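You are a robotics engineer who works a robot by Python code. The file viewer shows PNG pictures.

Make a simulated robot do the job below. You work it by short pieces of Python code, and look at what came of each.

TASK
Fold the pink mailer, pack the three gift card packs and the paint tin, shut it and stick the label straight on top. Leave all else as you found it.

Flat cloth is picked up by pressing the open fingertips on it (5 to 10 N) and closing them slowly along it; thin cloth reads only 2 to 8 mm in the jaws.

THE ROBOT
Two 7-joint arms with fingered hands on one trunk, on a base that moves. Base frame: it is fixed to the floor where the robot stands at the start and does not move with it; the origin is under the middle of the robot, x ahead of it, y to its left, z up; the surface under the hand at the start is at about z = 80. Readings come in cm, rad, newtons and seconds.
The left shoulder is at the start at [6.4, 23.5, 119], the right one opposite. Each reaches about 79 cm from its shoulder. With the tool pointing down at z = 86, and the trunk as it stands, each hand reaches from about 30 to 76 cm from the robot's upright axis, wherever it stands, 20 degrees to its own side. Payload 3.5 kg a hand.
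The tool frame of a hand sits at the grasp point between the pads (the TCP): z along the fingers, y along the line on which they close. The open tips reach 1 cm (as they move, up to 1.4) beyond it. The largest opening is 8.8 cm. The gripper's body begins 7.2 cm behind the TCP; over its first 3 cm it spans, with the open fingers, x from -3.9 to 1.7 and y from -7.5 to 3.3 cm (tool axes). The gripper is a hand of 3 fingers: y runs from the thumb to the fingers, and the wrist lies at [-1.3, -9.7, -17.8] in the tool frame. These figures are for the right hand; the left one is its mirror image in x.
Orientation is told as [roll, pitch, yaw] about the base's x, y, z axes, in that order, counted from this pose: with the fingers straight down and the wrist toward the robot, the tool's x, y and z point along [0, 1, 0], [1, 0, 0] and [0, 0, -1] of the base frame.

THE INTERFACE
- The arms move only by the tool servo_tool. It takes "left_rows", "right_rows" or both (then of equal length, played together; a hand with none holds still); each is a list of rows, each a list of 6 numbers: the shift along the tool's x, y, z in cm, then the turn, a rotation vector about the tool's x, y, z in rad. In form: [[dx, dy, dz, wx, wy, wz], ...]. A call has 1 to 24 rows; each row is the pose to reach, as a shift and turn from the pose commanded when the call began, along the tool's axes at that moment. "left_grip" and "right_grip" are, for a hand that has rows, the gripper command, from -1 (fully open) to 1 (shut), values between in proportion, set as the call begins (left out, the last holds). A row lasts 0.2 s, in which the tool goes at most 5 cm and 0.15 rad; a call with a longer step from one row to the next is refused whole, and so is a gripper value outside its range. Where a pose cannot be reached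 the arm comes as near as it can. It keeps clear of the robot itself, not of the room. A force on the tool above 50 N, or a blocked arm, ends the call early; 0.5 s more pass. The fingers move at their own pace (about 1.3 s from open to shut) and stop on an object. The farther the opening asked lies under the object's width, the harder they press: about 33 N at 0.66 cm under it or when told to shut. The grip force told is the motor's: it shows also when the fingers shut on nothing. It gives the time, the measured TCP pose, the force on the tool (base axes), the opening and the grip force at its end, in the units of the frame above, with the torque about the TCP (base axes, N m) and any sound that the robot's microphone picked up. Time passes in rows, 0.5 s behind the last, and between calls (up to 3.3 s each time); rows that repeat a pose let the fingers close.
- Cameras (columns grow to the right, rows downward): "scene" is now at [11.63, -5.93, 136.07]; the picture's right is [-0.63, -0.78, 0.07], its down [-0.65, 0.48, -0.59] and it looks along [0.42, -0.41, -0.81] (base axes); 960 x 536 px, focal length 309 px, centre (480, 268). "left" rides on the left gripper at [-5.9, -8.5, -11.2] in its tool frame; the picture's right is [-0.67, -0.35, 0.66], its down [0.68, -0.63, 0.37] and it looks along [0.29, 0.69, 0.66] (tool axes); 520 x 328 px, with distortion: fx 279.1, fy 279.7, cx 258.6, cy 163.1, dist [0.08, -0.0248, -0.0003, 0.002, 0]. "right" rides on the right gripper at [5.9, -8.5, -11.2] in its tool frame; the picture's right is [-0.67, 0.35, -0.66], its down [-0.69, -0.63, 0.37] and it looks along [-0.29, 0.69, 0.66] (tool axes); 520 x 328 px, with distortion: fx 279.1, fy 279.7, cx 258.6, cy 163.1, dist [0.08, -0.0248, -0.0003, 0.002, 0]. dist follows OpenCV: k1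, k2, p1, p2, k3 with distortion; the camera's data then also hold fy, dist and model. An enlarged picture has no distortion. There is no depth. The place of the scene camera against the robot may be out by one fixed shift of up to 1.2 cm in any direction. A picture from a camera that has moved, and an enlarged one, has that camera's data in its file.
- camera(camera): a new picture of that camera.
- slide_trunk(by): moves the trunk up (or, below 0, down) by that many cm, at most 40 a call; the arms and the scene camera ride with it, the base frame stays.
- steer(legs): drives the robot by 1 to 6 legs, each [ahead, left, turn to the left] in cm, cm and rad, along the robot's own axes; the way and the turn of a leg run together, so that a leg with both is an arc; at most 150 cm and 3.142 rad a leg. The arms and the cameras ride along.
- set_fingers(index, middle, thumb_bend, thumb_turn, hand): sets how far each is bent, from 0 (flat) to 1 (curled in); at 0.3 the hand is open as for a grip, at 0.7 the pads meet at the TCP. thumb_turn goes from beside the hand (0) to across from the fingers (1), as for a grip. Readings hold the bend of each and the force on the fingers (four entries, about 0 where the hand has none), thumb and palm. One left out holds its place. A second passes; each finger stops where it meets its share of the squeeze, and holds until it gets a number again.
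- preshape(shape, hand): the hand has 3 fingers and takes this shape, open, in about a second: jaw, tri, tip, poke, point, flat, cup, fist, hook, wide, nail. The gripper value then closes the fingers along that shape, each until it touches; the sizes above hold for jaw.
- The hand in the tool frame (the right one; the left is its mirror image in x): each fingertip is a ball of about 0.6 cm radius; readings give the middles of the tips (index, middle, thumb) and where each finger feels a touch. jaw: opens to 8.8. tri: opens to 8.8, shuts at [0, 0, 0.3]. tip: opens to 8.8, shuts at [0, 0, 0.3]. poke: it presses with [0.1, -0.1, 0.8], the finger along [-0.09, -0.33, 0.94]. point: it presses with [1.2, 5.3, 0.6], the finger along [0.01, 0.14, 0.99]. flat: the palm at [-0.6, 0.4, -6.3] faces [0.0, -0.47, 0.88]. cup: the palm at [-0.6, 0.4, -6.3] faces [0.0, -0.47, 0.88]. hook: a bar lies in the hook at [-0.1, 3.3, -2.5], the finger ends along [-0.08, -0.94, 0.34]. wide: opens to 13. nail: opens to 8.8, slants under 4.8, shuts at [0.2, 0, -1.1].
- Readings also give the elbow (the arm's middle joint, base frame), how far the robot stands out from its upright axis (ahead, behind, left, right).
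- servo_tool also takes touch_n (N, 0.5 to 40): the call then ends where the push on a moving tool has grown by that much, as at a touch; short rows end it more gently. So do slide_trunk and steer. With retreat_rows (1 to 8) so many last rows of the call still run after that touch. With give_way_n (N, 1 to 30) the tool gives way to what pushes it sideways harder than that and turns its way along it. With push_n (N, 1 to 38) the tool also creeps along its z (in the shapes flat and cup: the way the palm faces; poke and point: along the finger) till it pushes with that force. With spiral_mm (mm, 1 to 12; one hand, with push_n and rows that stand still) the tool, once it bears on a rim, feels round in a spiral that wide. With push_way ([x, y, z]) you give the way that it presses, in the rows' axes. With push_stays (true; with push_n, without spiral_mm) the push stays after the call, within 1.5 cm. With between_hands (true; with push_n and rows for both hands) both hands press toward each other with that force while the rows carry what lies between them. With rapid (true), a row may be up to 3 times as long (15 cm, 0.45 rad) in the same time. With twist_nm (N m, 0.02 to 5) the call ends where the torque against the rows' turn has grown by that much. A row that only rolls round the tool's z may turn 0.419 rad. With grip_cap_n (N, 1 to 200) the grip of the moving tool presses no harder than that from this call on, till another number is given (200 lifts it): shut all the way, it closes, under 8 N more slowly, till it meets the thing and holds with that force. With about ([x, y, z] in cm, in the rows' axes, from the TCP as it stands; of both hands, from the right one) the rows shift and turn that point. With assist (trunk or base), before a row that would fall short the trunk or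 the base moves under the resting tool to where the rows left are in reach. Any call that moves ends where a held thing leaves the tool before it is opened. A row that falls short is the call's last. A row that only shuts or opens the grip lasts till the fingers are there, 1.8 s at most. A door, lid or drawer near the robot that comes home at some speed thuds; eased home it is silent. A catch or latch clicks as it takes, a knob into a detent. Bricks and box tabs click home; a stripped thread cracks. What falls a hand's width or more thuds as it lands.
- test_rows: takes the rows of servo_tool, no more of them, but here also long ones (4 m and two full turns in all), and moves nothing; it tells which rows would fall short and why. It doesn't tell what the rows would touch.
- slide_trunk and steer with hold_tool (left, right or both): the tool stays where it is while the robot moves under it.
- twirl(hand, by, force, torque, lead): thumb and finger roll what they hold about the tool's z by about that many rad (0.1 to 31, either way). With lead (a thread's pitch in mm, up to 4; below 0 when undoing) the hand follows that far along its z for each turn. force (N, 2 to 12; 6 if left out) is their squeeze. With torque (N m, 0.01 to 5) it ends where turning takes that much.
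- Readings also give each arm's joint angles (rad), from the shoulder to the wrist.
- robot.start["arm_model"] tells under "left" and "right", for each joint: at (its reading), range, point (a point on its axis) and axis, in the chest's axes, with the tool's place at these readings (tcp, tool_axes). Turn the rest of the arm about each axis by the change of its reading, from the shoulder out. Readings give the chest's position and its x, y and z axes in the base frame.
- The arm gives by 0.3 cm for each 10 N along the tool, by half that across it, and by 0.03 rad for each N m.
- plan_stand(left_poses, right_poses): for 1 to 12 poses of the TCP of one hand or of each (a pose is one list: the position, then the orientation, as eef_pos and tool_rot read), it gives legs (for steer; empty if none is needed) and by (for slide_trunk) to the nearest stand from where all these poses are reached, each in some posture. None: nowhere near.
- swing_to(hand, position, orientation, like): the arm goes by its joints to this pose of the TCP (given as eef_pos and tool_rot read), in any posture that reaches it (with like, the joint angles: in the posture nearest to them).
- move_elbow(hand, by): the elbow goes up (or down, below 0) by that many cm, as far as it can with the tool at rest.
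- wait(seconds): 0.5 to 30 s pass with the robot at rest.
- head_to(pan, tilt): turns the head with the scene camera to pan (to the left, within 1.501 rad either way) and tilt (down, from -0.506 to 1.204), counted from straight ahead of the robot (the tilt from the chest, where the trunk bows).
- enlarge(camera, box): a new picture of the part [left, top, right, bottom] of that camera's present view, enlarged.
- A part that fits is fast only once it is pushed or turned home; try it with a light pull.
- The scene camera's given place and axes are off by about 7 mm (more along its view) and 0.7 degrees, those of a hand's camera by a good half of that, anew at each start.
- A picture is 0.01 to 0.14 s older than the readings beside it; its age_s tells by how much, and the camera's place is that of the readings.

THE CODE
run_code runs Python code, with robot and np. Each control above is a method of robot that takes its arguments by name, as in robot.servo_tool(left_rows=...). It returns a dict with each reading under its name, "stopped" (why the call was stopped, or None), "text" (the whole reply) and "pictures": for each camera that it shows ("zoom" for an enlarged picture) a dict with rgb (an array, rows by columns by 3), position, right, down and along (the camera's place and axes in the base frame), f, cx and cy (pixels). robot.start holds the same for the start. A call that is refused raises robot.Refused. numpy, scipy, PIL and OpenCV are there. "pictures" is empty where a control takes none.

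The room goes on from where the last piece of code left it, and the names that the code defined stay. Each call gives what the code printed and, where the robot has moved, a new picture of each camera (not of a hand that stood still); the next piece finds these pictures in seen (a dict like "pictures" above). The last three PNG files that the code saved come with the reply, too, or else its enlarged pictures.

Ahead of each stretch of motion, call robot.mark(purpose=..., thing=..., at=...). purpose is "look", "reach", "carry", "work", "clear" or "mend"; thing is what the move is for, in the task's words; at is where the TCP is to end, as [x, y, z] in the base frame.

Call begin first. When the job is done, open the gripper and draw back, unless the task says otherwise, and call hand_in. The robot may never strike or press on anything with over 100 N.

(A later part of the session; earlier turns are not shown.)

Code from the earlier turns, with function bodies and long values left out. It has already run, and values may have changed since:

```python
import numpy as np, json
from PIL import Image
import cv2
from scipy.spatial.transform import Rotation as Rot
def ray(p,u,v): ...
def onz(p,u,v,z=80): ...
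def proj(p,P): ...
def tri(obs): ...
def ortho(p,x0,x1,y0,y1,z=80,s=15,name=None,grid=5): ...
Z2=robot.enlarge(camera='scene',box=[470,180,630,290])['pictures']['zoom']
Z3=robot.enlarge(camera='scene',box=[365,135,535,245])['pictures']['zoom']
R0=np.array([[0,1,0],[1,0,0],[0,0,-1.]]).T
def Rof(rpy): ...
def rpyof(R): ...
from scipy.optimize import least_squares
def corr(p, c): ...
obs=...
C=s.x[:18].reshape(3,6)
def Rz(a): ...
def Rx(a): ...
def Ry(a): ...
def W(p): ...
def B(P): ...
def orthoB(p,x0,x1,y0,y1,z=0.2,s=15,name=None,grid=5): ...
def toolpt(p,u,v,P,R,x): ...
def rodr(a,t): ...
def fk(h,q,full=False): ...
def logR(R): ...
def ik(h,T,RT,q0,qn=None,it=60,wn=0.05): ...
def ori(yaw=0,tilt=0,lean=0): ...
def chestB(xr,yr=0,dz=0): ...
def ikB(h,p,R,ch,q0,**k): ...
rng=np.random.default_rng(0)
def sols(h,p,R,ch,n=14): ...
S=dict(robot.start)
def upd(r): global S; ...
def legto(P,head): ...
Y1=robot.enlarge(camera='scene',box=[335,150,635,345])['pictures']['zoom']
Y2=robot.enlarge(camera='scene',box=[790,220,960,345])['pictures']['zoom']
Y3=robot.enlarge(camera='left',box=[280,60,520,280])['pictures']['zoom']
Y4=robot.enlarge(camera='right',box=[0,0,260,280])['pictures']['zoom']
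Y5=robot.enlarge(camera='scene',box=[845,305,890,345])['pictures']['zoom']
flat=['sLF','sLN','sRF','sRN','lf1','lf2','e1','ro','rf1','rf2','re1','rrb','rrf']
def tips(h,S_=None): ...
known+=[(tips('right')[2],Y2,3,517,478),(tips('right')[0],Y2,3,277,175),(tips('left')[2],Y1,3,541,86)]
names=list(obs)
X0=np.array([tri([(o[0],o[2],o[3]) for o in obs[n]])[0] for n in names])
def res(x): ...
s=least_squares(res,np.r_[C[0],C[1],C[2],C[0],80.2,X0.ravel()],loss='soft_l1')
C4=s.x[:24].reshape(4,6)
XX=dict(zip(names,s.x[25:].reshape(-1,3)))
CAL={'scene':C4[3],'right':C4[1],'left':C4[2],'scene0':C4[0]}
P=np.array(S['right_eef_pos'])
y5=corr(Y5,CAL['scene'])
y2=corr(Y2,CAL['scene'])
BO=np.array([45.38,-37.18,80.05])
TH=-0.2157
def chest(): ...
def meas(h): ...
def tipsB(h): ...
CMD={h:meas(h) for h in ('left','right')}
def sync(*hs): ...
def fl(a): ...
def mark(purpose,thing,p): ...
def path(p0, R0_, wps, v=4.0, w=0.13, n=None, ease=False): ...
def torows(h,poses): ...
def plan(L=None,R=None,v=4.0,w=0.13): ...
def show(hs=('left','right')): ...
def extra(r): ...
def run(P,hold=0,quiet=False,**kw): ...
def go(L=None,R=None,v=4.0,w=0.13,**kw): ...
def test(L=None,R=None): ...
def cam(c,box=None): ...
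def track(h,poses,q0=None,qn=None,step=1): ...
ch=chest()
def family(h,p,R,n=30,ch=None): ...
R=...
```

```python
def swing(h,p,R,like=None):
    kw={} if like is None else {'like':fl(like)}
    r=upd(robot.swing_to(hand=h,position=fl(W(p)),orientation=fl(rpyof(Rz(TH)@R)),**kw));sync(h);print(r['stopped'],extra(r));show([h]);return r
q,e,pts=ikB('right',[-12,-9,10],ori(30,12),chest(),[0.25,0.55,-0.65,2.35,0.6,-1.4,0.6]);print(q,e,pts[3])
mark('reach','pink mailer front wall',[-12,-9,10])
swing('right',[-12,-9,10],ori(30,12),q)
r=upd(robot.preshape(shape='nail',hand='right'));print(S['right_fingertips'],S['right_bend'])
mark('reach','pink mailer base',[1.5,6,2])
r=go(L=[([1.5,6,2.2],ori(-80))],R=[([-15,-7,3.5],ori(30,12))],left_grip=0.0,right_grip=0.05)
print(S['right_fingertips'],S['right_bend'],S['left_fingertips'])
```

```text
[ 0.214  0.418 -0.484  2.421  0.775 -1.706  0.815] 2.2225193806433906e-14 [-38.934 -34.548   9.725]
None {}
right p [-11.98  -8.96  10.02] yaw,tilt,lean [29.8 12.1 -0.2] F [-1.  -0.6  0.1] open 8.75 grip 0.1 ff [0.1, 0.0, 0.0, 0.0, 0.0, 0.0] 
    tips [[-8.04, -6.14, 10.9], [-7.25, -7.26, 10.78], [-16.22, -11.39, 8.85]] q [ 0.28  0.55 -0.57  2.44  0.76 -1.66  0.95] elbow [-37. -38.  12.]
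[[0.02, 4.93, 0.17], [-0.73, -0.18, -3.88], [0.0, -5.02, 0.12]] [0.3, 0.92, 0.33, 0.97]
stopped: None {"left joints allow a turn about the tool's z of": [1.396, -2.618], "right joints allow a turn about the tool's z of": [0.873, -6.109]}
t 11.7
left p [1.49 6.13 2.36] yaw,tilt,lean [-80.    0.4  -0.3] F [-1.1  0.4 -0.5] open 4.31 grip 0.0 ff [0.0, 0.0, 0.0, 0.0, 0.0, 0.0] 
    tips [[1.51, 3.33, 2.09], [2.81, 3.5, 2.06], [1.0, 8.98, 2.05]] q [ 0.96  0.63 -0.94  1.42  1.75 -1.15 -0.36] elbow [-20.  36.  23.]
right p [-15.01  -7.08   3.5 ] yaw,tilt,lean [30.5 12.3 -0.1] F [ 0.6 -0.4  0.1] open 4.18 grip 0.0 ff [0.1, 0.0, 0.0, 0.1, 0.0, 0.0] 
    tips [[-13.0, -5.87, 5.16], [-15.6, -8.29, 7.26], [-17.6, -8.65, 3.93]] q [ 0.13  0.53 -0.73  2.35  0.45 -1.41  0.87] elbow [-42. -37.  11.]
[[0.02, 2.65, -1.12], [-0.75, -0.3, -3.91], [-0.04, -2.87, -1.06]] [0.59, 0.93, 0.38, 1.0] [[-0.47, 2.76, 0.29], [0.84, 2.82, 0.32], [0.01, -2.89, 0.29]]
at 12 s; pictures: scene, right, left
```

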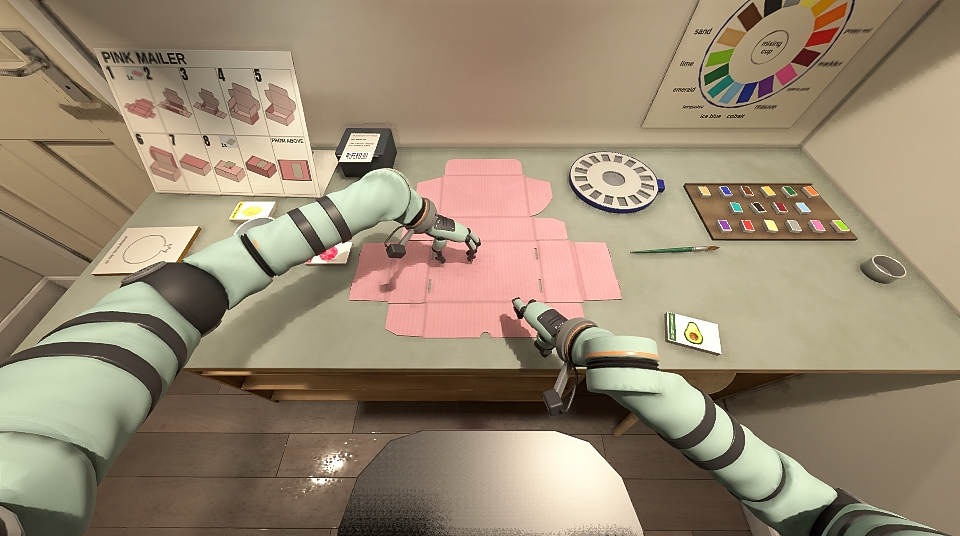

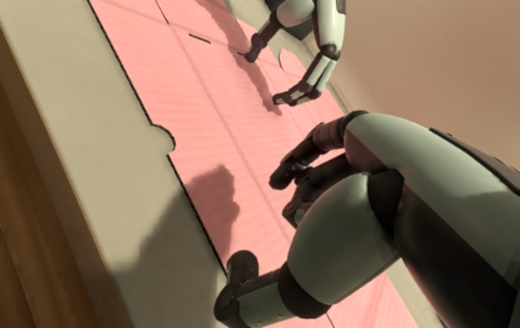

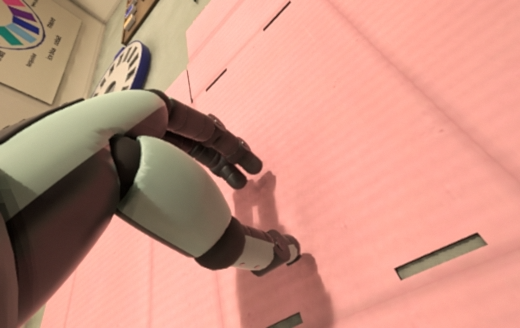

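```python
S2=dict(seen)
bd=cam('scene',[100,45,325,200])
n1=cam('right',[180,225,310,328])
n2=cam('scene',[515,315,575,365])
P,R=np.array(S['right_eef_pos']),Rof(S['right_tool_rot'])
print(proj(n1,tips('right')[2]),proj(n2,tips('right')[2]))
```

```text
[[250.56  126.332]] [[397.854 306.129]]
at 12 s; pictures: 038_zoom.png, 039_zoom.png, 040_zoom.png
```

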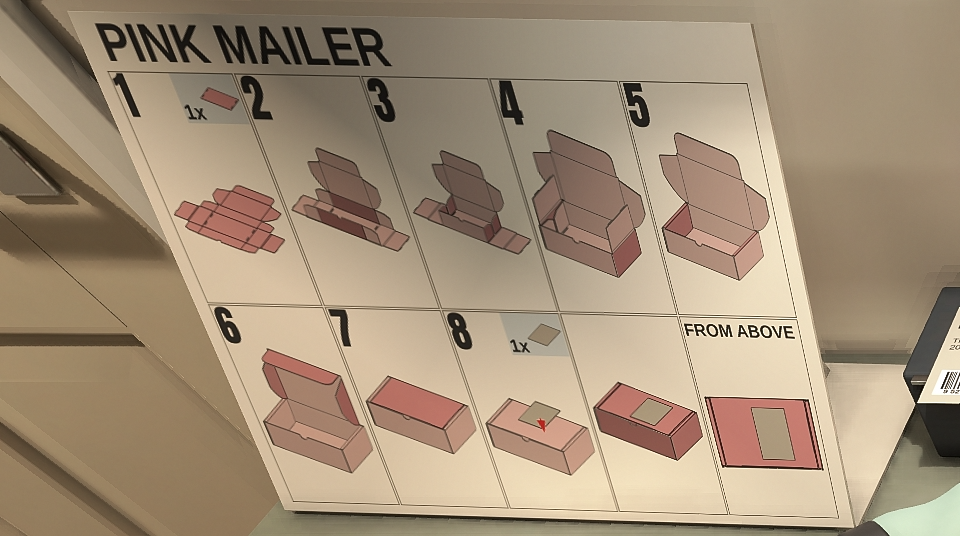

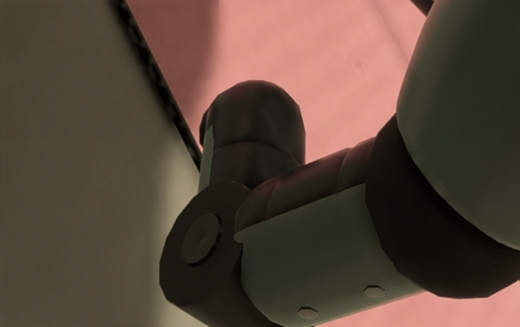

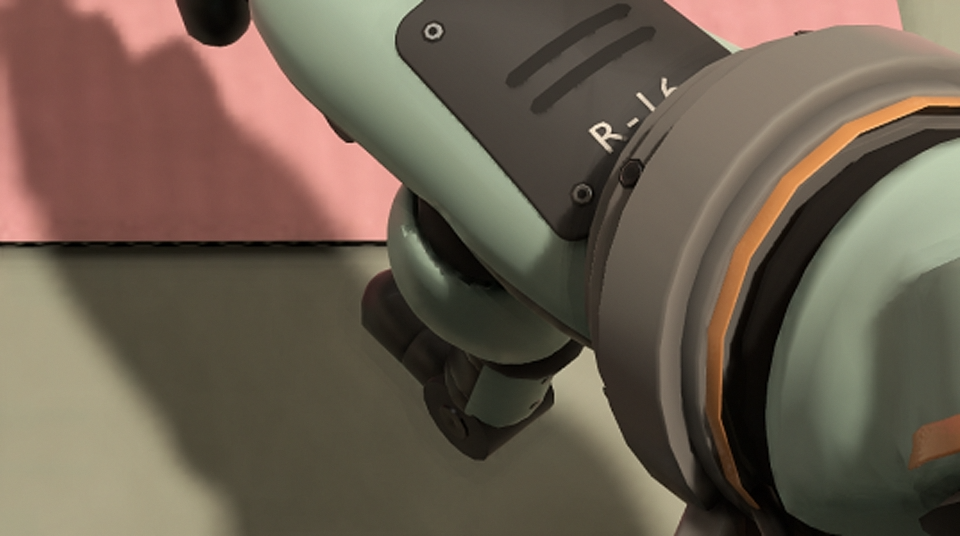

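```python
for n,p,u,v,x in [('tip',n1,253,130,0),('IP',n1,200,238,.8),('tip',n2,394,303,0),('IP',n2,455,422,.8)]: print(n,toolpt(p,u,v,P,R,x))
n3=cam('right',[255,100,375,230])
for n,p,u,v,x in [('tip',y5,334,366,0),('IP',y5,437,217,.8)]: pass
n4=cam('right',[200,0,350,125])
```

```text
tip [ 0.    -2.974 -1.221]
IP [ 0.8   -4.938 -2.437]
tip [ 0.    -2.8   -1.099]
IP [ 0.8   -4.719 -2.929]
at 12 s; pictures: 041_zoom.png, 042_zoom.png
```

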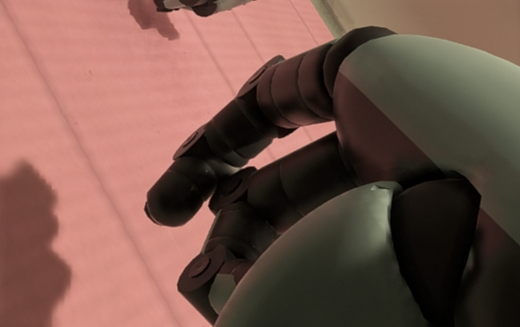

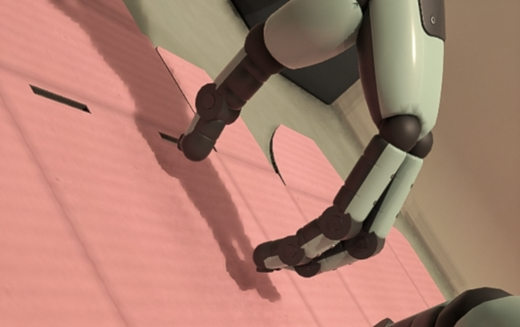

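```python
def at(h,i,p,R,tip=None):
    t=np.array(S[h+'_fingertips'][i] if tip is None else tip);return (np.array(p,float)-R@t,R)
_std=set(robot.start.keys())
def extra(r): return {k:v for k,v in r.items() if k not in _std and 'joints allow' not in k}
mark('work','hold the pink mailer base down',[1.5,6,1.1])
r=go(L=[([1.5,6.1,1.3],ori(-80))],push_n=10,push_stays=True,hold=2)
print(r['text'][-600:])
Rs=ori(30,7)
tp=at('right',2,[-16.5,-8,1.1],Rs)
mark('reach','pink mailer front wall',tp[0])
r=go(R=[tp],v=2)
r=go(R=[at('right',2,[-16.5,-8,0.3],Rs)],v=0.2,touch_n=2)
show(['left'])
n1=cam('right',[180,215,310,320])
```

```text
stopped: None {'left_mean force': [0.07, 0.59, 13.0], 'left_still pressing with': 10, 'left_touch': [[-0.78, 2.87, 0.96], [0.75, 2.7, 0.99], [-0.24, -3.31, 1.07]], 'right_mean force': [0.03, 0.11, 0.05]}
t 12.8
left p [1.57 6.   1.27] yaw,tilt,lean [-80.    0.    0.3] F [-0.1  1.1 13.5] open 4.4 grip 0.1 ff [8.7, 1.5, 0.0, 0.1, 3.5, 0.1] 
    tips [[1.54, 3.29, 0.95], [2.89, 3.36, 0.95], [1.02, 8.88, 1.08]] q [ 0.95  0.61 -0.95  1.39  1.73 -1.14 -0.38] elbow [-20.  35.  23.]
.0]
right_finger forces: [0.1, 0.0, 0.0, 0.1, 0.0, 0.0]
right_fingertips: [[0.02, 2.65, -1.12], [-0.75, -0.3, -3.91], [-0.04, -2.87, -1.06]]
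right_joint angles: [0.138, 0.529, -0.723, 2.347, 0.468, -1.415, 0.876]
right_elbow: [-3.32, -64.46, 90.65]
left joints allow a turn about the tool's z of: [1.222, -2.618]
trunk travel left (down, up): [-25.5, 20.0]
robot x, y, heading: [-2.73, -26.27, -0.217]
stands out: [55.7, 24.4, 42.7, 44.8]
chest position: [-2.55, -26.37, 117.91]
chest axes: [[0.9701, -0.2174, -0.1076], [0.2186, 0.9758, 0.0001], [0.105, -0.0236, 0.9942]]
head pan, tilt: [0.0, 0.857]
stopped: None {'left_still pressing with': 10, 'left_touch': [[-0.8, 2.91, 0.95], [0.77, 2.65, 0.93], [-0.33, -3.24, 1.0]]}
t 13.6
right p [-14.07  -6.36   0.21] yaw,tilt,lean [29.9  6.6  0.5] F [ 0.6  0.  -0.6] open 4.18 grip 0.1 ff [0.0, 0.1, 0.1, 0.0, 0.0, 0.1] 
    tips [[-11.91, -5.1, 1.63], [-14.33, -7.41, 4.05], [-16.63, -7.88, 0.93]] q [ 0.18  0.48 -0.74  2.22  0.52 -1.44  0.87] elbow [-40. -36.  10.]
stopped: stopped in row 4 (right hand): the force on the tool changed by as much as was asked; the commanded pose now lies on the row's line, as far along as the tool got {'left_still pressing with': 10, 'left_touch': [[-0.92, 2.97, 0.99], [0.74, 2.79, 1.0], [-0.34, -3.21, 1.09]], 'right_touch': [None, None, [-0.08, -2.64, -0.5]], 'stopped in row 4 (right hand)': "the force on the tool changed by as much as was asked; the commanded pose now lies on the row's line, as far along as the tool got"}
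t 15.9
right p [-13.81  -6.58  -0.28] yaw,tilt,lean [30.   6.8 -0.4] F [0.5 0.1 0.3] open 4.14 grip 0.0 ff [0.0, 0.1, 0.1, 0.0, 0.9, 0.0] 
    tips [[-11.66, -5.31, 1.15], [-14.11, -7.59, 3.57], [-16.15, -7.95, 0.5]] q [ 0.18  0.48 -0.74  2.2   0.49 -1.41  0.86] elbow [-40. -36.  10.]
left p [1.56 5.96 1.28] yaw,tilt,lean [-80.1   0.1   0.4] F [ 0.  -0.1  8.9] open 4.38 grip 0.0 ff [0.6, 4.7, 0.0, 0.0, 4.5, 0.1] 
    tips [[1.43, 3.14, 0.98], [2.87, 3.33, 0.97], [1.05, 8.71, 1.08]] q [ 0.95  0.61 -0.95  1.4   1.72 -1.13 -0.38] elbow [-20.  36.  23.]
at 16 s; pictures: scene, right, left, 046_zoom.png
```

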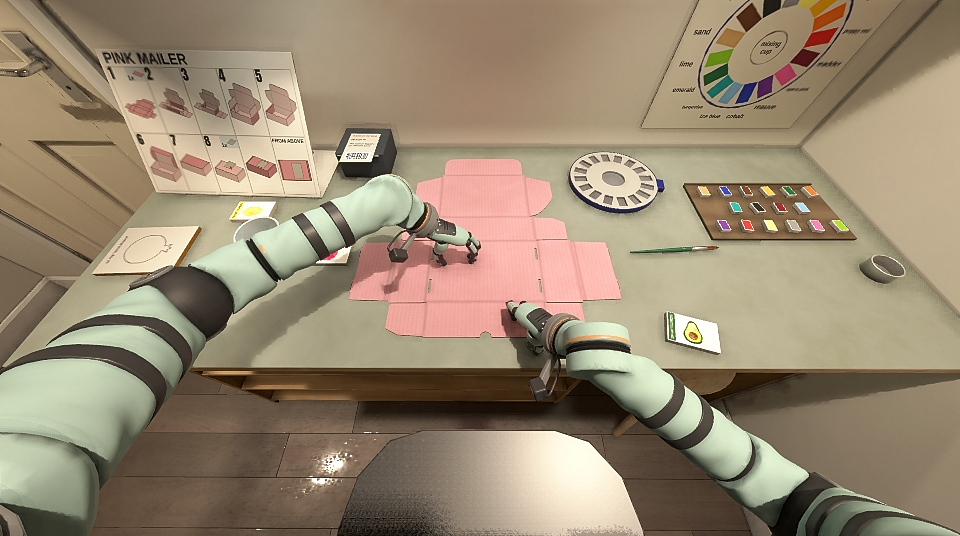

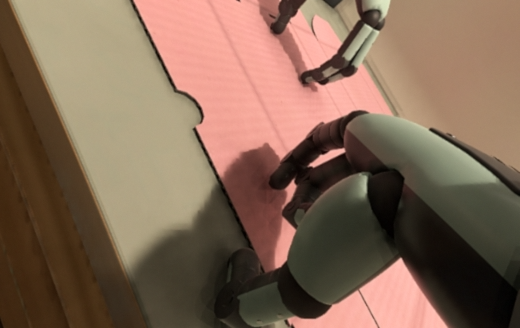

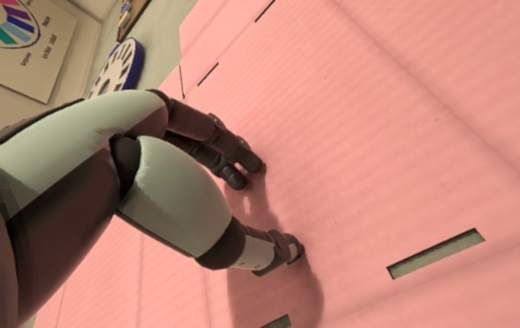

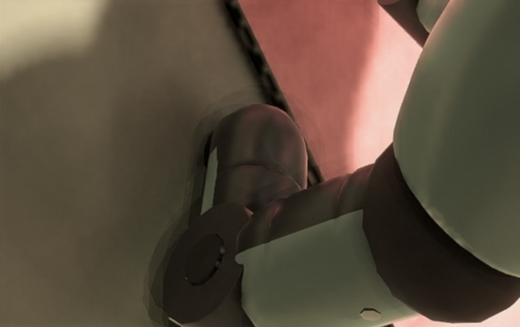

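```python
def run(P,hold=0,quiet=False,**kw):
    P={h:list(x)+[x[-1]]*hold for h,x in P.items()};n=len(next(iter(P.values())))
    k=int(np.ceil(n/24));sz=int(np.ceil(n/k))
    for i in range(0,n,sz):
        a={h+'_rows':torows(h,x[i:i+sz]) for h,x in P.items()}
        r=upd(robot.servo_tool(**a,**kw))
        for h,x in P.items():
            tp,tr=x[i:i+sz][-1];mp,mr=meas(h)
            if r['stopped'] or 'give_way_n' in kw or np.linalg.norm(mp-tp)>0.9:
                CMD[h]=(mp,tr if np.linalg.norm(logR(tr.T@mr))<0.02 else mr)
            elif 'push_n' in kw: CMD[h]=(np.r_[tp[:2]+.3*(mp-tp)[:2],mp[2]-0.03*kw['push_n']*(1 if kw.get('push_stays') else 0.5)],tr)
            elif np.linalg.norm(S[h+'_force'])<1.5: CMD[h]=(tp+.3*(mp-tp),tr@Rot.from_rotvec(.3*logR(tr.T@mr)).as_matrix())
            else: CMD[h]=(tp,tr)
        ex={k:v for k,v in extra(r).items() if not k.startswith('stopped in')}
        if r['stopped'] or ex: print('stopped:',r['stopped'],ex)
        if r['stopped']: break
    if not quiet: print('t',S['t']);show(list(P))
    return r
def rel(h,d,R=None): return (CMD[h][0]+np.array(d,float),CMD[h][1] if R is None else R)
mark('work','fold the front wall of the pink mailer',CMD['right'][0]+[1.8,1,0])
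r=go(R=[rel('right',[1.8,0.9,0])],v=0.3,push_n=2.5)
show(['left'])
n1=cam('right',[160,190,330,328])
```

```text
stopped: None {'left_still pressing with': 10, 'left_touch': [[-0.67, 2.86, 0.98], [0.54, 2.85, 1.05], [-0.31, -3.32, 1.02]], 'right_touch': [None, None, [-0.07, -2.54, -0.54]]}
t 17.7
right p [-12.24  -5.7   -0.07] yaw,tilt,lean [29.9  6.6 -0.1] F [-6.3 -3.5  2.8] open 4.17 grip 0.0 ff [0.0, 0.1, 0.0, 0.0, 11.6, 0.1] 
    tips [[-10.08, -4.44, 1.35], [-12.52, -6.72, 3.78], [-14.74, -7.02, 0.68]] q [ 0.23  0.45 -0.74  2.15  0.51 -1.42  0.86] elbow [-39. -35.  10.]
left p [1.58 5.97 1.29] yaw,tilt,lean [-79.8   0.2   0.4] F [2.7 0.3 9.9] open 4.38 grip 0.1 ff [7.6, 1.3, 0.1, 0.0, 1.3, 0.0] 
    tips [[1.52, 3.23, 0.99], [2.91, 3.34, 0.99], [1.07, 8.84, 1.06]] q [ 0.94  0.61 -0.94  1.39  1.72 -1.13 -0.39] elbow [-20.  35.  22.]
at 18 s; pictures: scene, right, 049_zoom.png
```

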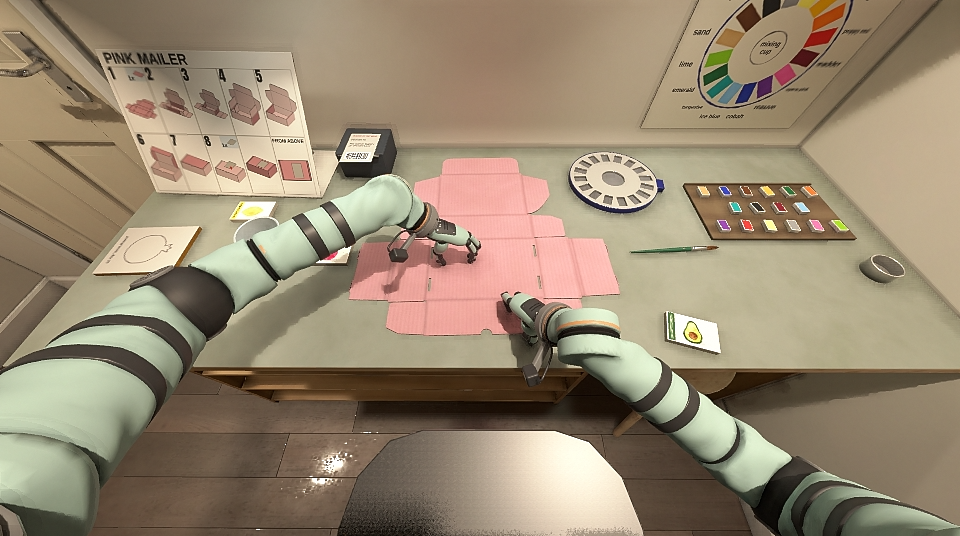

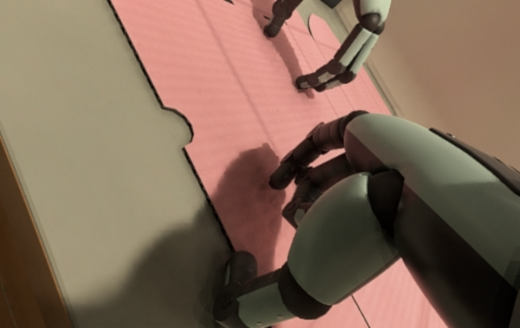

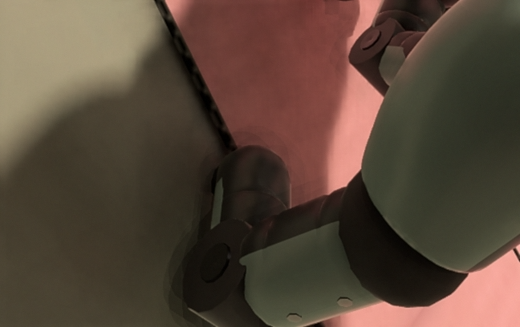

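```python
r=go(R=[rel('right',[0.1,0,0.6]),rel('right',[0.35,0,1.6])],v=0.3)
show(['left'])
n1=cam('right',[120,150,360,328])
```

```text
stopped: None {'left_still pressing with': 10, 'left_touch': [[-0.8, 2.93, 0.99], [0.65, 2.68, 1.04], [-0.3, -3.31, 0.96]], 'right_touch': [None, None, [-0.12, -2.37, -0.47]]}
t 19.3
right p [-11.82  -5.76   1.3 ] yaw,tilt,lean [29.9  6.9 -0.3] F [-3.3 -3.9 -2.3] open 4.26 grip 0.0 ff [0.0, 0.0, 0.0, 0.0, 8.2, 0.1] 
    tips [[-9.67, -4.49, 2.73], [-12.12, -6.78, 5.15], [-14.28, -7.21, 2.09]] q [ 0.25  0.44 -0.72  2.18  0.56 -1.48  0.87] elbow [-38. -35.  10.]
left p [1.48 6.   1.2 ] yaw,tilt,lean [-79.9   0.1   0.5] F [ 1.6  0.9 10.1] open 4.38 grip 0.2 ff [2.8, 6.2, 0.0, 0.0, 1.0, 0.0] 
    tips [[1.46, 3.1, 0.95], [2.96, 3.44, 0.92], [0.97, 8.87, 0.97]] q [ 0.95  0.61 -0.95  1.4   1.72 -1.13 -0.38] elbow [-20.  35.  23.]
at 19 s; pictures: scene, right, 052_zoom.png
```

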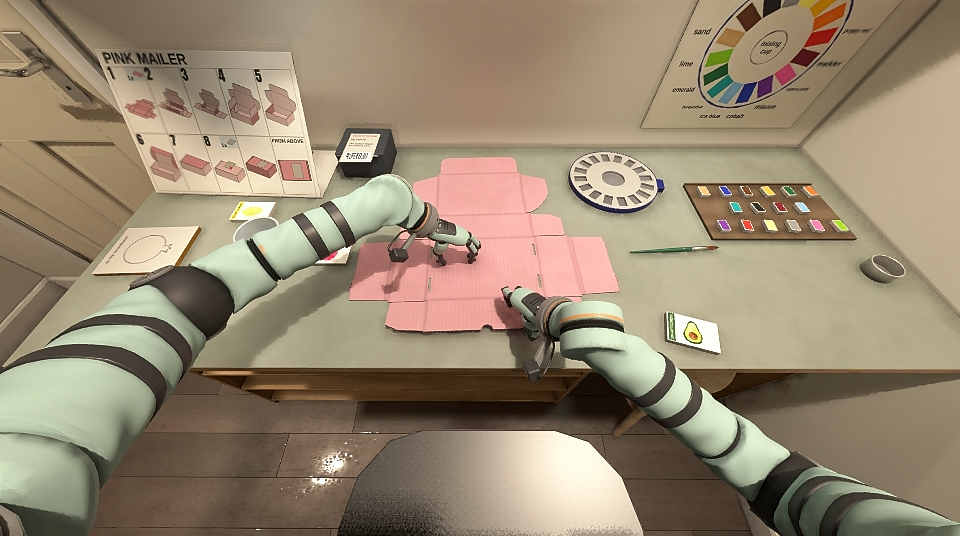

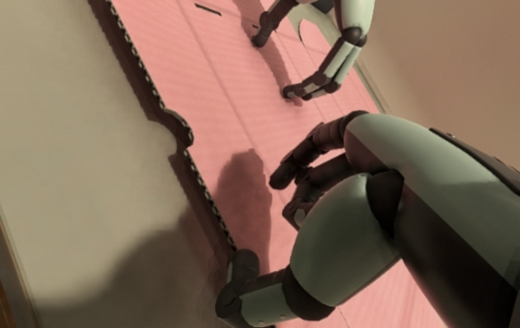

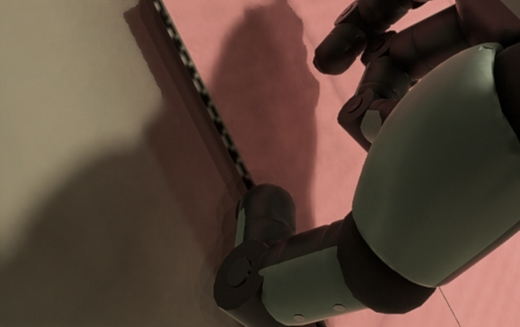

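```python
def setframe(dx,dy,dth):
    global BO,TH
    w={h:(W(p),Rz(TH)@r) for h,(p,r) in CMD.items()}
    BO=W([dx,dy,0]);TH=TH+dth
    for h,(p,r) in w.items(): CMD[h]=(B(p),Rz(TH).T@r)
    print('frame',BO,TH)
ZM=0.1
def hinge(T,p,a,ang):
    R=rodr(np.array(a,float),np.radians(ang));M=np.eye(4);M[:3,:3]=R;p=np.array([p[0],p[1],ZM]);M[:3,3]=p-R@p;return T@M
A0=dict(F=0,K=0,lid=0,tuck=0,FL=0,FR=0,KL=0,KR=0,SL=0,SR=0,PL=0,PR=0,IL=0,IR=0,DL=0,DR=0)
def panels(A):
    A={**A0,**A};I=np.eye(4);o={}
    o['base']=(I,[(-7.7,-11.9),(7.7,-11.9),(7.7,11.9),(-7.7,11.9)])
    TF=hinge(I,(-7.7,0),(0,1,0),A['F']);o['F']=(TF,[(-7.7,-11.6),(-15.05,-11.6),(-15.05,11.6),(-7.7,11.6)])
    TK=hinge(I,(7.7,0),(0,-1,0),A['K']);o['K']=(TK,[(7.7,-11.6),(15.1,-11.6),(15.1,11.6),(7.7,11.6)])
    TL=hinge(TK,(15.1,0),(0,-1,0),A['lid']);o['lid']=(TL,[(15.1,-10.8),(30.1,-10.8),(30.1,10.8),(15.1,10.8)])
    o['tuck']=(hinge(TL,(30.1,0),(0,-1,0),A['tuck']),[(30.1,-10.3),(35.4,-10.3),(36.5,-9.8),(36.9,-8.8),(36.9,8.8),(36.5,9.8),(35.4,10.3),(30.1,10.3)])
    for n,s in (('L',1),('R',-1)):
        ear=[(8.05,11.6),(8.1,18.5),(8.45,18.85),(13.2,18.85),(14.55,16.35),(14.9,11.6)]
        o['F'+n]=(hinge(TF,(0,s*11.6),(s,0,0),A['F'+n]),[(-x,s*y) for x,y in ear])
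        o['K'+n]=(hinge(TK,(0,s*11.6),(s,0,0),A['K'+n]),[(x,s*y) for x,y in ear])
        TS=hinge(I,(0,s*11.9),(s,0,0),A['S'+n]);o['S'+n]=(TS,[(-7.8,s*11.9),(-7.8,s*19.3),(7.8,s*19.3),(7.8,s*11.9)])
        TP=hinge(TS,(0,s*19.3),(s,0,0),A['P'+n]);TI=hinge(TP,(0,s*19.95),(s,0,0),A['I'+n])
        o['I'+n]=(TI,[(-7.4,s*19.95),(-7.1,s*27.0),(7.1,s*27.0),(7.4,s*19.95)])
        o['D'+n]=(hinge(TL,(0,s*10.8),(s,0,0),A['D'+n]),[(15.25,s*10.8),(15.6,s*12.3),(16.6,s*13.8),(18.6,s*15.4),(21.7,s*17.15),(27.1,s*17.15),(29.5,s*10.8)])
        for m,t in (('N',-1),('F',1)): o['s'+n+m]=(I,[(t*2.5,s*11.0),(t*5.7,s*11.0),(t*5.7,s*11.45),(t*2.5,s*11.45)])
    return o
def mpt(A,name,xy,z=0.18,pose=(0,0,0)):
    T=panels(A)[name][0];p=(T@np.array([xy[0],xy[1],z,1]))[:3]
    return Rz(pose[2])@p+[pose[0],pose[1],0]
def overlay(p,A,name='ov.png',pose=(0,0,0),only=None,sc=1):
    im=np.ascontiguousarray(p['rgb']).copy()
    if sc!=1: im=cv2.resize(im,None,fx=sc,fy=sc,interpolation=cv2.INTER_CUBIC)
    for n,(T,poly) in panels(A).items():
        if only and n not in only: continue
        Q=np.array([Rz(pose[2])@(T@np.array([x,y,.18,1]))[:3]+[pose[0],pose[1],0] for x,y in poly])
        if np.any((W(Q)-p['position'])@p['along']<1): continue
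        uv=(proj(p,W(Q))+.5)*sc-.5
        cv2.polylines(im,[np.round(uv*16).astype(np.int32)],True,(0,60,255),1,cv2.LINE_AA,4)
    Image.fromarray(im).save(name)
def fit(ob,A,free,pose=True):
    # ob: (pic,panel,(x,y),(u,v))
    def un(x): return {**A,**dict(zip(free,x[3:]))},(x[:3] if pose else np.zeros(3))
    def rs(x):
        a,ps=un(x);return np.r_[np.concatenate([proj(p,W(mpt(a,n,xy,pose=ps)))[0]-uv for p,n,xy,uv in ob]),x[:3]*.01]
    s=least_squares(rs,np.r_[0,0,0,[A.get(k,0) for k in free]],x_scale=np.r_[1,1,.1,[10]*len(free)])
    a,ps=un(s.x);print('pose',np.round(ps,3),{k:round(float(a[k]),1) for k in free},'res',s.fun[:-3].round(1));return a,ps
v1=cam('scene',[335,150,635,345]);overlay(v1,dict(F=12))
```

```text
at 19 s; pictures: ov.png
```

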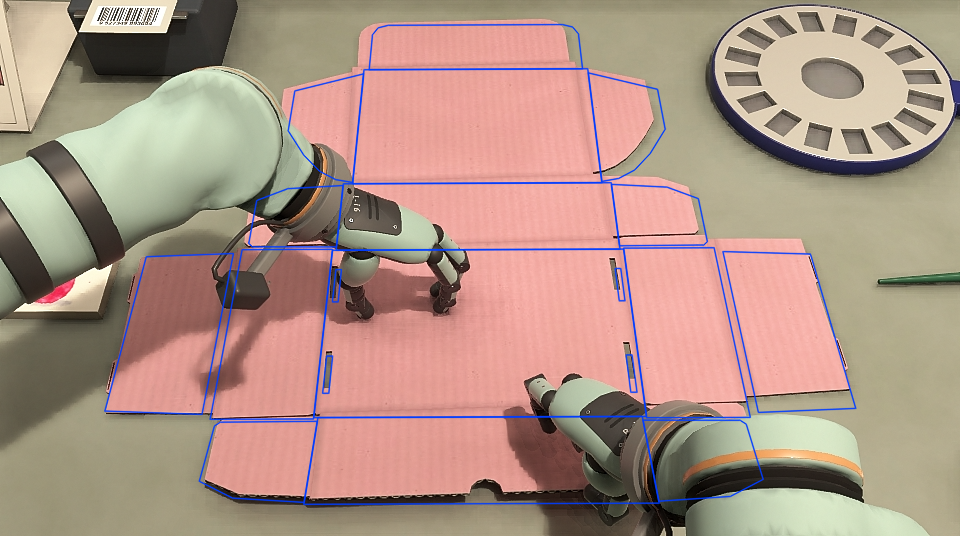

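```python
a,ps=fit([(v1,'base',(4.1,-11.23),(613,274)),(v1,'base',(-4.1,-11.23),(628,361)),(v1,'base',(-4.1,11.23),(327,370)),(v1,'IR',(7.1,-27),(802,239)),(v1,'IR',(-7.1,-27),(850,389)),(v1,'IL',(-7.1,27),(107,411)),(v1,'DR',(27.1,-17.15),(645,80)),(v1,'DL',(27.1,17.15),(284,89)),(v1,'F',(-15.05,11.6),(309,497)),(v1,'FL',(-13.2,18.85),(202,479))],dict(F=12),['F'])
setframe(*ps);show()
p,r_=meas('right');print('contact',p+r_@np.array([-0.12,-2.37,-0.47]))
```

```text
pose [0.721 0.159 0.03 ] {'F': 12.6} res [ 1.6 -0.7  0.9 -0.5  0.2 -0.5 -1.1  0.   0.3  0.2 -2.   0.7  0.   0.2  0.3  0.1 -0.7  0.7  0.7 -0.9]
frame [ 46.118 -37.179  80.05 ] -0.1854261759860338
left p [0.94 5.81 1.2 ] yaw,tilt,lean [-81.7   0.1   0.5] F [ 1.6  0.8 10.1] open 4.38 grip 0.2 ff [2.8, 6.2, 0.0, 0.0, 1.0, 0.0] 
    tips [[0.83, 2.91, 0.95], [2.34, 3.22, 0.92], [0.52, 8.7, 0.97]] q [ 0.95  0.61 -0.95  1.4   1.72 -1.13 -0.38] elbow [-20.  36.  23.]
right p [-12.71  -5.54   1.3 ] yaw,tilt,lean [28.2  6.9 -0.3] F [-3.5 -3.8 -2.3] open 4.26 grip 0.0 ff [0.0, 0.0, 0.0, 0.0, 8.2, 0.1] 
    tips [[-10.53, -4.34, 2.73], [-13.04, -6.55, 5.15], [-15.22, -6.91, 2.09]] q [ 0.25  0.44 -0.72  2.18  0.56 -1.48  0.87] elbow [-40. -34.  10.]
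contact [-14.782  -6.783   1.483]
at 19 s; pictures: none, as the robot has not moved
```

```python
NAIL=np.array([-0.1,-2.37,-0.47])
p,r_=CMD['right'];c=p+r_@NAIL
cx,cz=-7.7,-0.03
rad=np.hypot(c[0]-cx,c[2]-cz);ph=np.degrees(np.arctan2(c[2]-cz,cx-c[0]));print(c,rad,ph)
wps=[]
for a in np.linspace(ph,50,8)[1:]:
    t=np.radians(a);wps.append(at('right',2,[cx-rad*np.cos(t),c[1]-.1,cz+rad*np.sin(t)],r_,NAIL))
mark('work','fold the front wall of the pink mailer',wps[-1][0])
r=go(R=wps,v=0.5,touch_n=9)
show(['left'])
v1=cam('scene',[335,150,635,345]);overlay(v1,dict(F=50))
```

```text
[-14.699  -6.692   1.678] 7.204760280544105 13.717458402795346
stopped: None {'left_still pressing with': 10, 'left_touch': [[-0.87, 3.02, 0.96], [0.61, 2.7, 1.01], None], 'right_touch': [None, None, [-0.03, -2.36, -0.49]]}
t 21.9
right p [-10.35  -5.61   5.02] yaw,tilt,lean [28.3  6.9 -0.2] F [-3.6 -1.4 -3.4] open 4.25 grip 0.0 ff [0.0, 0.0, 0.0, 0.1, 4.5, 0.0] 
    tips [[-8.16, -4.4, 6.45], [-10.68, -6.62, 8.87], [-12.94, -6.66, 5.93]] q [ 0.34  0.42 -0.64  2.2   0.7  -1.62  0.89] elbow [-37. -33.  11.]
left p [1.   5.7  1.44] yaw,tilt,lean [-81.7   0.2   0.4] F [ 2.2 -1.1  9.9] open 4.36 grip 0.0 ff [7.4, 2.0, 0.1, 0.0, 0.2, 0.1] 
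    tips [[0.91, 2.83, 1.07], [2.29, 3.07, 1.01], [0.62, 8.55, 1.15]] q [ 0.95  0.62 -0.94  1.4   1.72 -1.13 -0.38] elbow [-20.  36.  23.]
at 22 s; pictures: scene, right, ov.png
```

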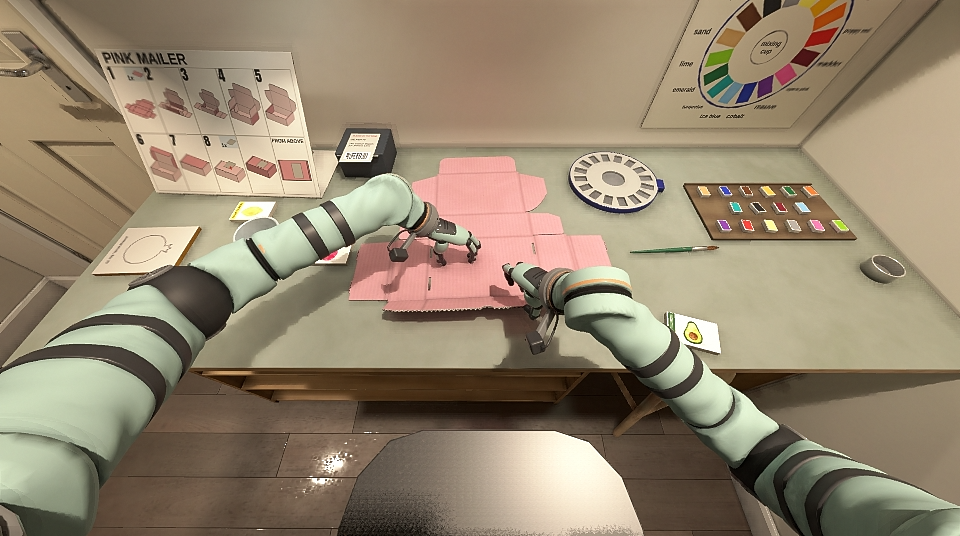

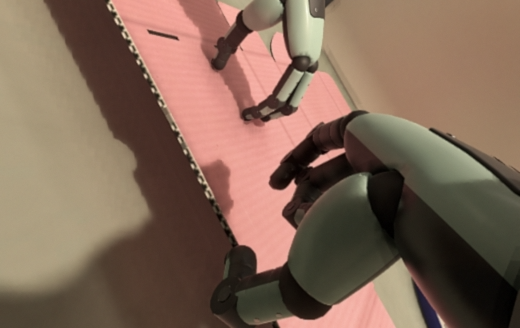

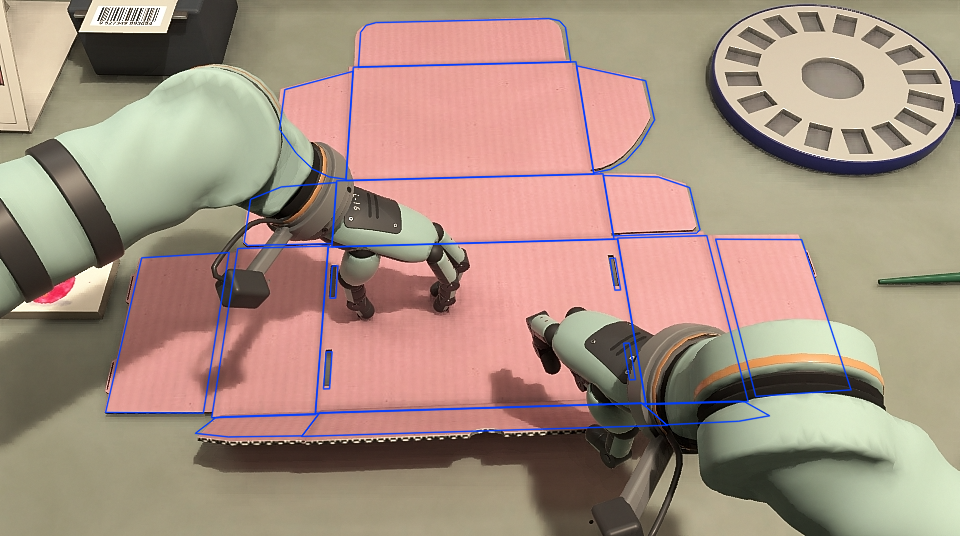

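```python
def press(h,n,rows=3):
    r=upd(robot.servo_tool(**{h+'_rows':[[0]*6]*rows},push_n=n,push_stays=True))
    mp,mr=meas(h);CMD[h]=(np.r_[CMD[h][0][:2],mp[2]-0.03*n],CMD[h][1]);print(r['stopped'],extra(r));return r
press('left',20)
wps=[]
for a,rr,tl in [(56,7.2,11),(64,7.17,16),(72,7.12,21),(80,7.0,25),(88,6.7,25),(96,6.4,25)]:
    t=np.radians(a);wps.append(at('right',2,[cx-rr*np.cos(t),c[1]-.1,cz+rr*np.sin(t)],ori(28,tl),NAIL))
r=go(R=wps,v=0.6,touch_n=12,hold=2)
show(['left'])
v1=cam('scene',[335,150,635,345]);overlay(v1,dict(F=93))
```

```text
None {'left_mean force': [2.35, -1.27, 16.66], 'left_still pressing with': 20, 'left_touch': [[-0.89, 2.88, 0.9], [0.57, 2.65, 0.92], [-0.29, -3.2, 0.91]], 'right_mean force': [-0.95, -0.27, -1.29]}
stopped: None {'left_mean force': [-0.51, -0.51, 20.29], 'left_still pressing with': 20, 'left_touch': [[-0.84, 2.98, 1.05], [0.63, 2.7, 0.99], [-0.27, -3.25, 0.9]], 'right_mean force': [-0.21, 0.08, -0.07]}
t 26.1
right p [-5.21 -5.66  6.97] yaw,tilt,lean [27.8 25.3  0.1] F [-0.2  0.5  0.2] open 4.12 grip 0.1 ff [0.0, 0.0, 0.1, 0.1, 0.0, 0.1] 
    tips [[-3.53, -4.75, 9.12], [-6.58, -7.23, 10.38], [-7.89, -7.07, 6.79]] q [ 0.31  0.48 -0.62  2.12  0.41 -1.09  0.75] elbow [-38. -34.  11.]
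left p [1.04 5.69 1.18] yaw,tilt,lean [-81.8   0.3   0.5] F [-0.2 -0.4 19.9] open 4.41 grip 0.1 ff [5.0, 8.7, 0.1, 0.1, 6.4, 0.0] 
    tips [[0.9, 2.92, 0.85], [2.3, 3.05, 0.91], [0.67, 8.53, 0.91]] q [ 0.95  0.61 -0.94  1.39  1.73 -1.13 -0.39] elbow [-19.  36.  22.]
at 26 s; pictures: scene, right, ov.png
```

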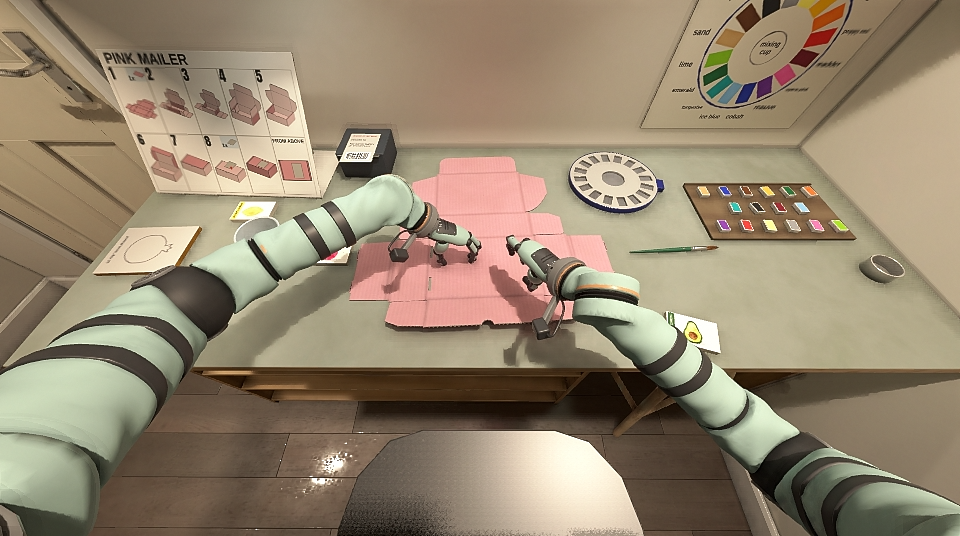

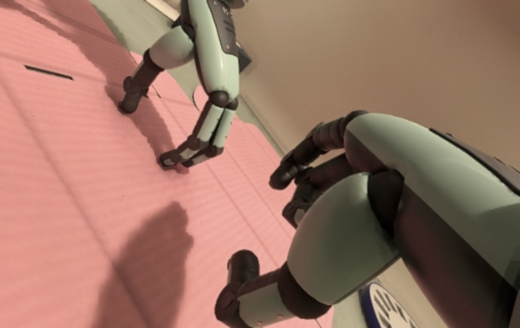

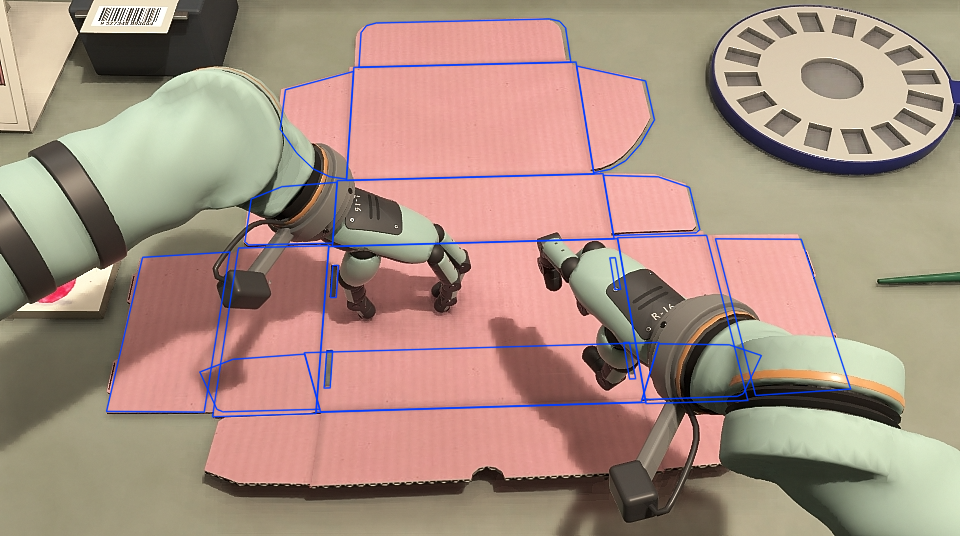

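```python
a,ps=fit([(v1,'F',(-15.05,11.6),(311,485)),(v1,'FL',(-13.2,18.85),(205,470))],dict(F=22),['F'],pose=False)
Rs=ori(28,14);yy=-6.7
def fw(a,rr=6.1,off=0.72,y=-6.7):
    t=np.radians(a);return [-7.7-rr*np.cos(t)-off*np.sin(t),y,0.0+rr*np.sin(t)-off*np.cos(t)]
mark('mend','front wall of the pink mailer',at('right',2,fw(17),Rs)[0])
r=go(R=[at('right',2,[-15.5,yy,5.2],Rs),at('right',2,[-17,yy,3.2],Rs,),at('right',2,[-16.6,yy,1.4],Rs)+(1.5,),at('right',2,fw(17),Rs)+(1.2,)],v=2.5)
wps=[at('right',2,fw(a),Rs) for a in np.arange(25,119,9.3)]
mark('work','fold the front wall of the pink mailer',wps[-1][0])
r=go(R=wps,v=0.9,hold=2)
show(['left'])
v1=cam('scene',[335,150,635,345]);overlay(v1,dict(F=118))
```

```text
pose [0. 0. 0.] {'F': 20.2} res [-3.9  1.7 -3.7 -0.4]
stopped: None {'left_still pressing with': 20, 'left_touch': [[-0.89, 2.99, 1.04], [0.65, 2.75, 0.96], [-0.22, -3.17, 1.01]]}
t 28.2
right p [-10.98  -5.39   0.57] yaw,tilt,lean [27.7 14.2  0.4] F [ 0.1 -0.3  0.2] open 4.12 grip 0.2 ff [0.1, 0.0, 0.0, 0.0, 0.2, 0.0] 
    tips [[-8.95, -4.31, 2.3], [-11.73, -6.65, 4.28], [-13.64, -6.79, 0.98]] q [ 0.22  0.46 -0.72  2.12  0.4  -1.22  0.8 ] elbow [-41. -34.  10.]
stopped: None {'left_mean force': [1.43, -1.03, 21.62], 'left_still pressing with': 20, 'left_touch': [[-0.86, 3.01, 1.03], [0.72, 2.69, 1.01], [-0.29, -3.21, 0.94]], 'right_mean force': [-4.2, 1.46, 0.35], 'right_touch': [None, None, [-0.12, -2.29, -0.45]]}
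t 31.4
right p [-2.95 -5.13  5.47] yaw,tilt,lean [28.  14.2  0.2] F [-4.3  1.   0.5] open 4.26 grip 0.1 ff [0.0, 0.0, 0.0, 0.1, 3.9, 0.0] 
    tips [[-0.93, -4.04, 7.21], [-3.7, -6.39, 9.18], [-5.52, -6.46, 5.93]] q [ 0.46  0.43 -0.61  1.98  0.63 -1.32  0.77] elbow [-33. -33.  12.]
left p [1.03 5.7  1.2 ] yaw,tilt,lean [-81.7  -0.1   0.5] F [ 2.7 -1.5 21.7] open 4.45 grip 0.1 ff [3.4, 6.7, 0.1, 0.0, 11.4, 0.1] 
    tips [[0.89, 2.93, 0.85], [2.33, 3.05, 0.89], [0.67, 8.42, 0.87]] q [ 0.95  0.61 -0.95  1.39  1.72 -1.13 -0.38] elbow [-20.  36.  23.]
at 31 s; pictures: scene, right, ov.png
```

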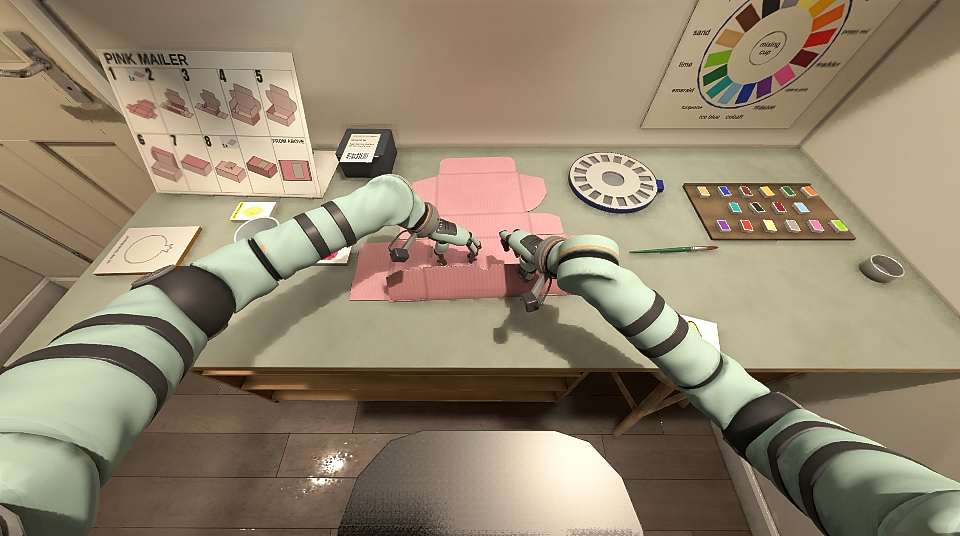

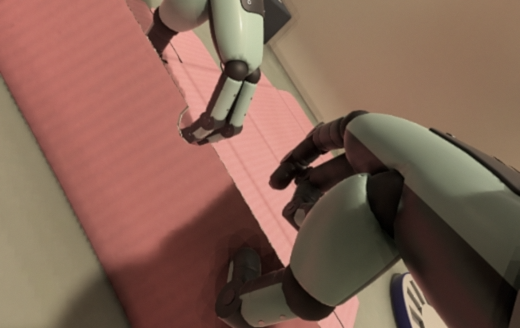

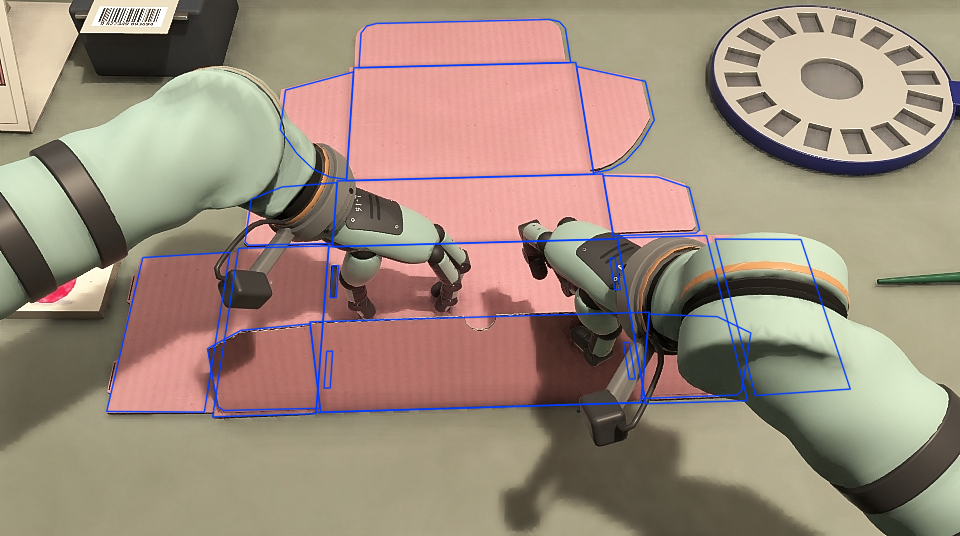

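```python
wps=[at('right',2,fw(a),Rs) for a in (108,98,88,78)]
mark('clear','front wall of the pink mailer',wps[-1][0])
r=go(R=wps,v=1.2,hold=2)
v1=cam('scene',[335,150,635,345]);overlay(v1,dict(F=90))
```

```text
stopped: None {'left_mean force': [2.46, -0.58, 21.22], 'left_still pressing with': 20, 'left_touch': [[-0.79, 2.92, 1.05], [0.67, 2.68, 1.04], [-0.22, -3.2, 1.03]], 'right_mean force': [-0.25, -0.06, -0.36]}
t 33.1
right p [-7.05 -5.52  5.43] yaw,tilt,lean [28.1 14.1  0.1] F [ 0.7 -0.8 -0.1] open 4.26 grip 0.1 ff [0.0, 0.0, 0.0, 0.1, 0.0, 0.0] 
    tips [[-5.03, -4.42, 7.16], [-7.79, -6.77, 9.15], [-9.75, -6.85, 5.96]] q [ 0.36  0.44 -0.63  2.12  0.59 -1.38  0.81] elbow [-36. -33.  11.]
at 33 s; pictures: scene, right, ov.png
```

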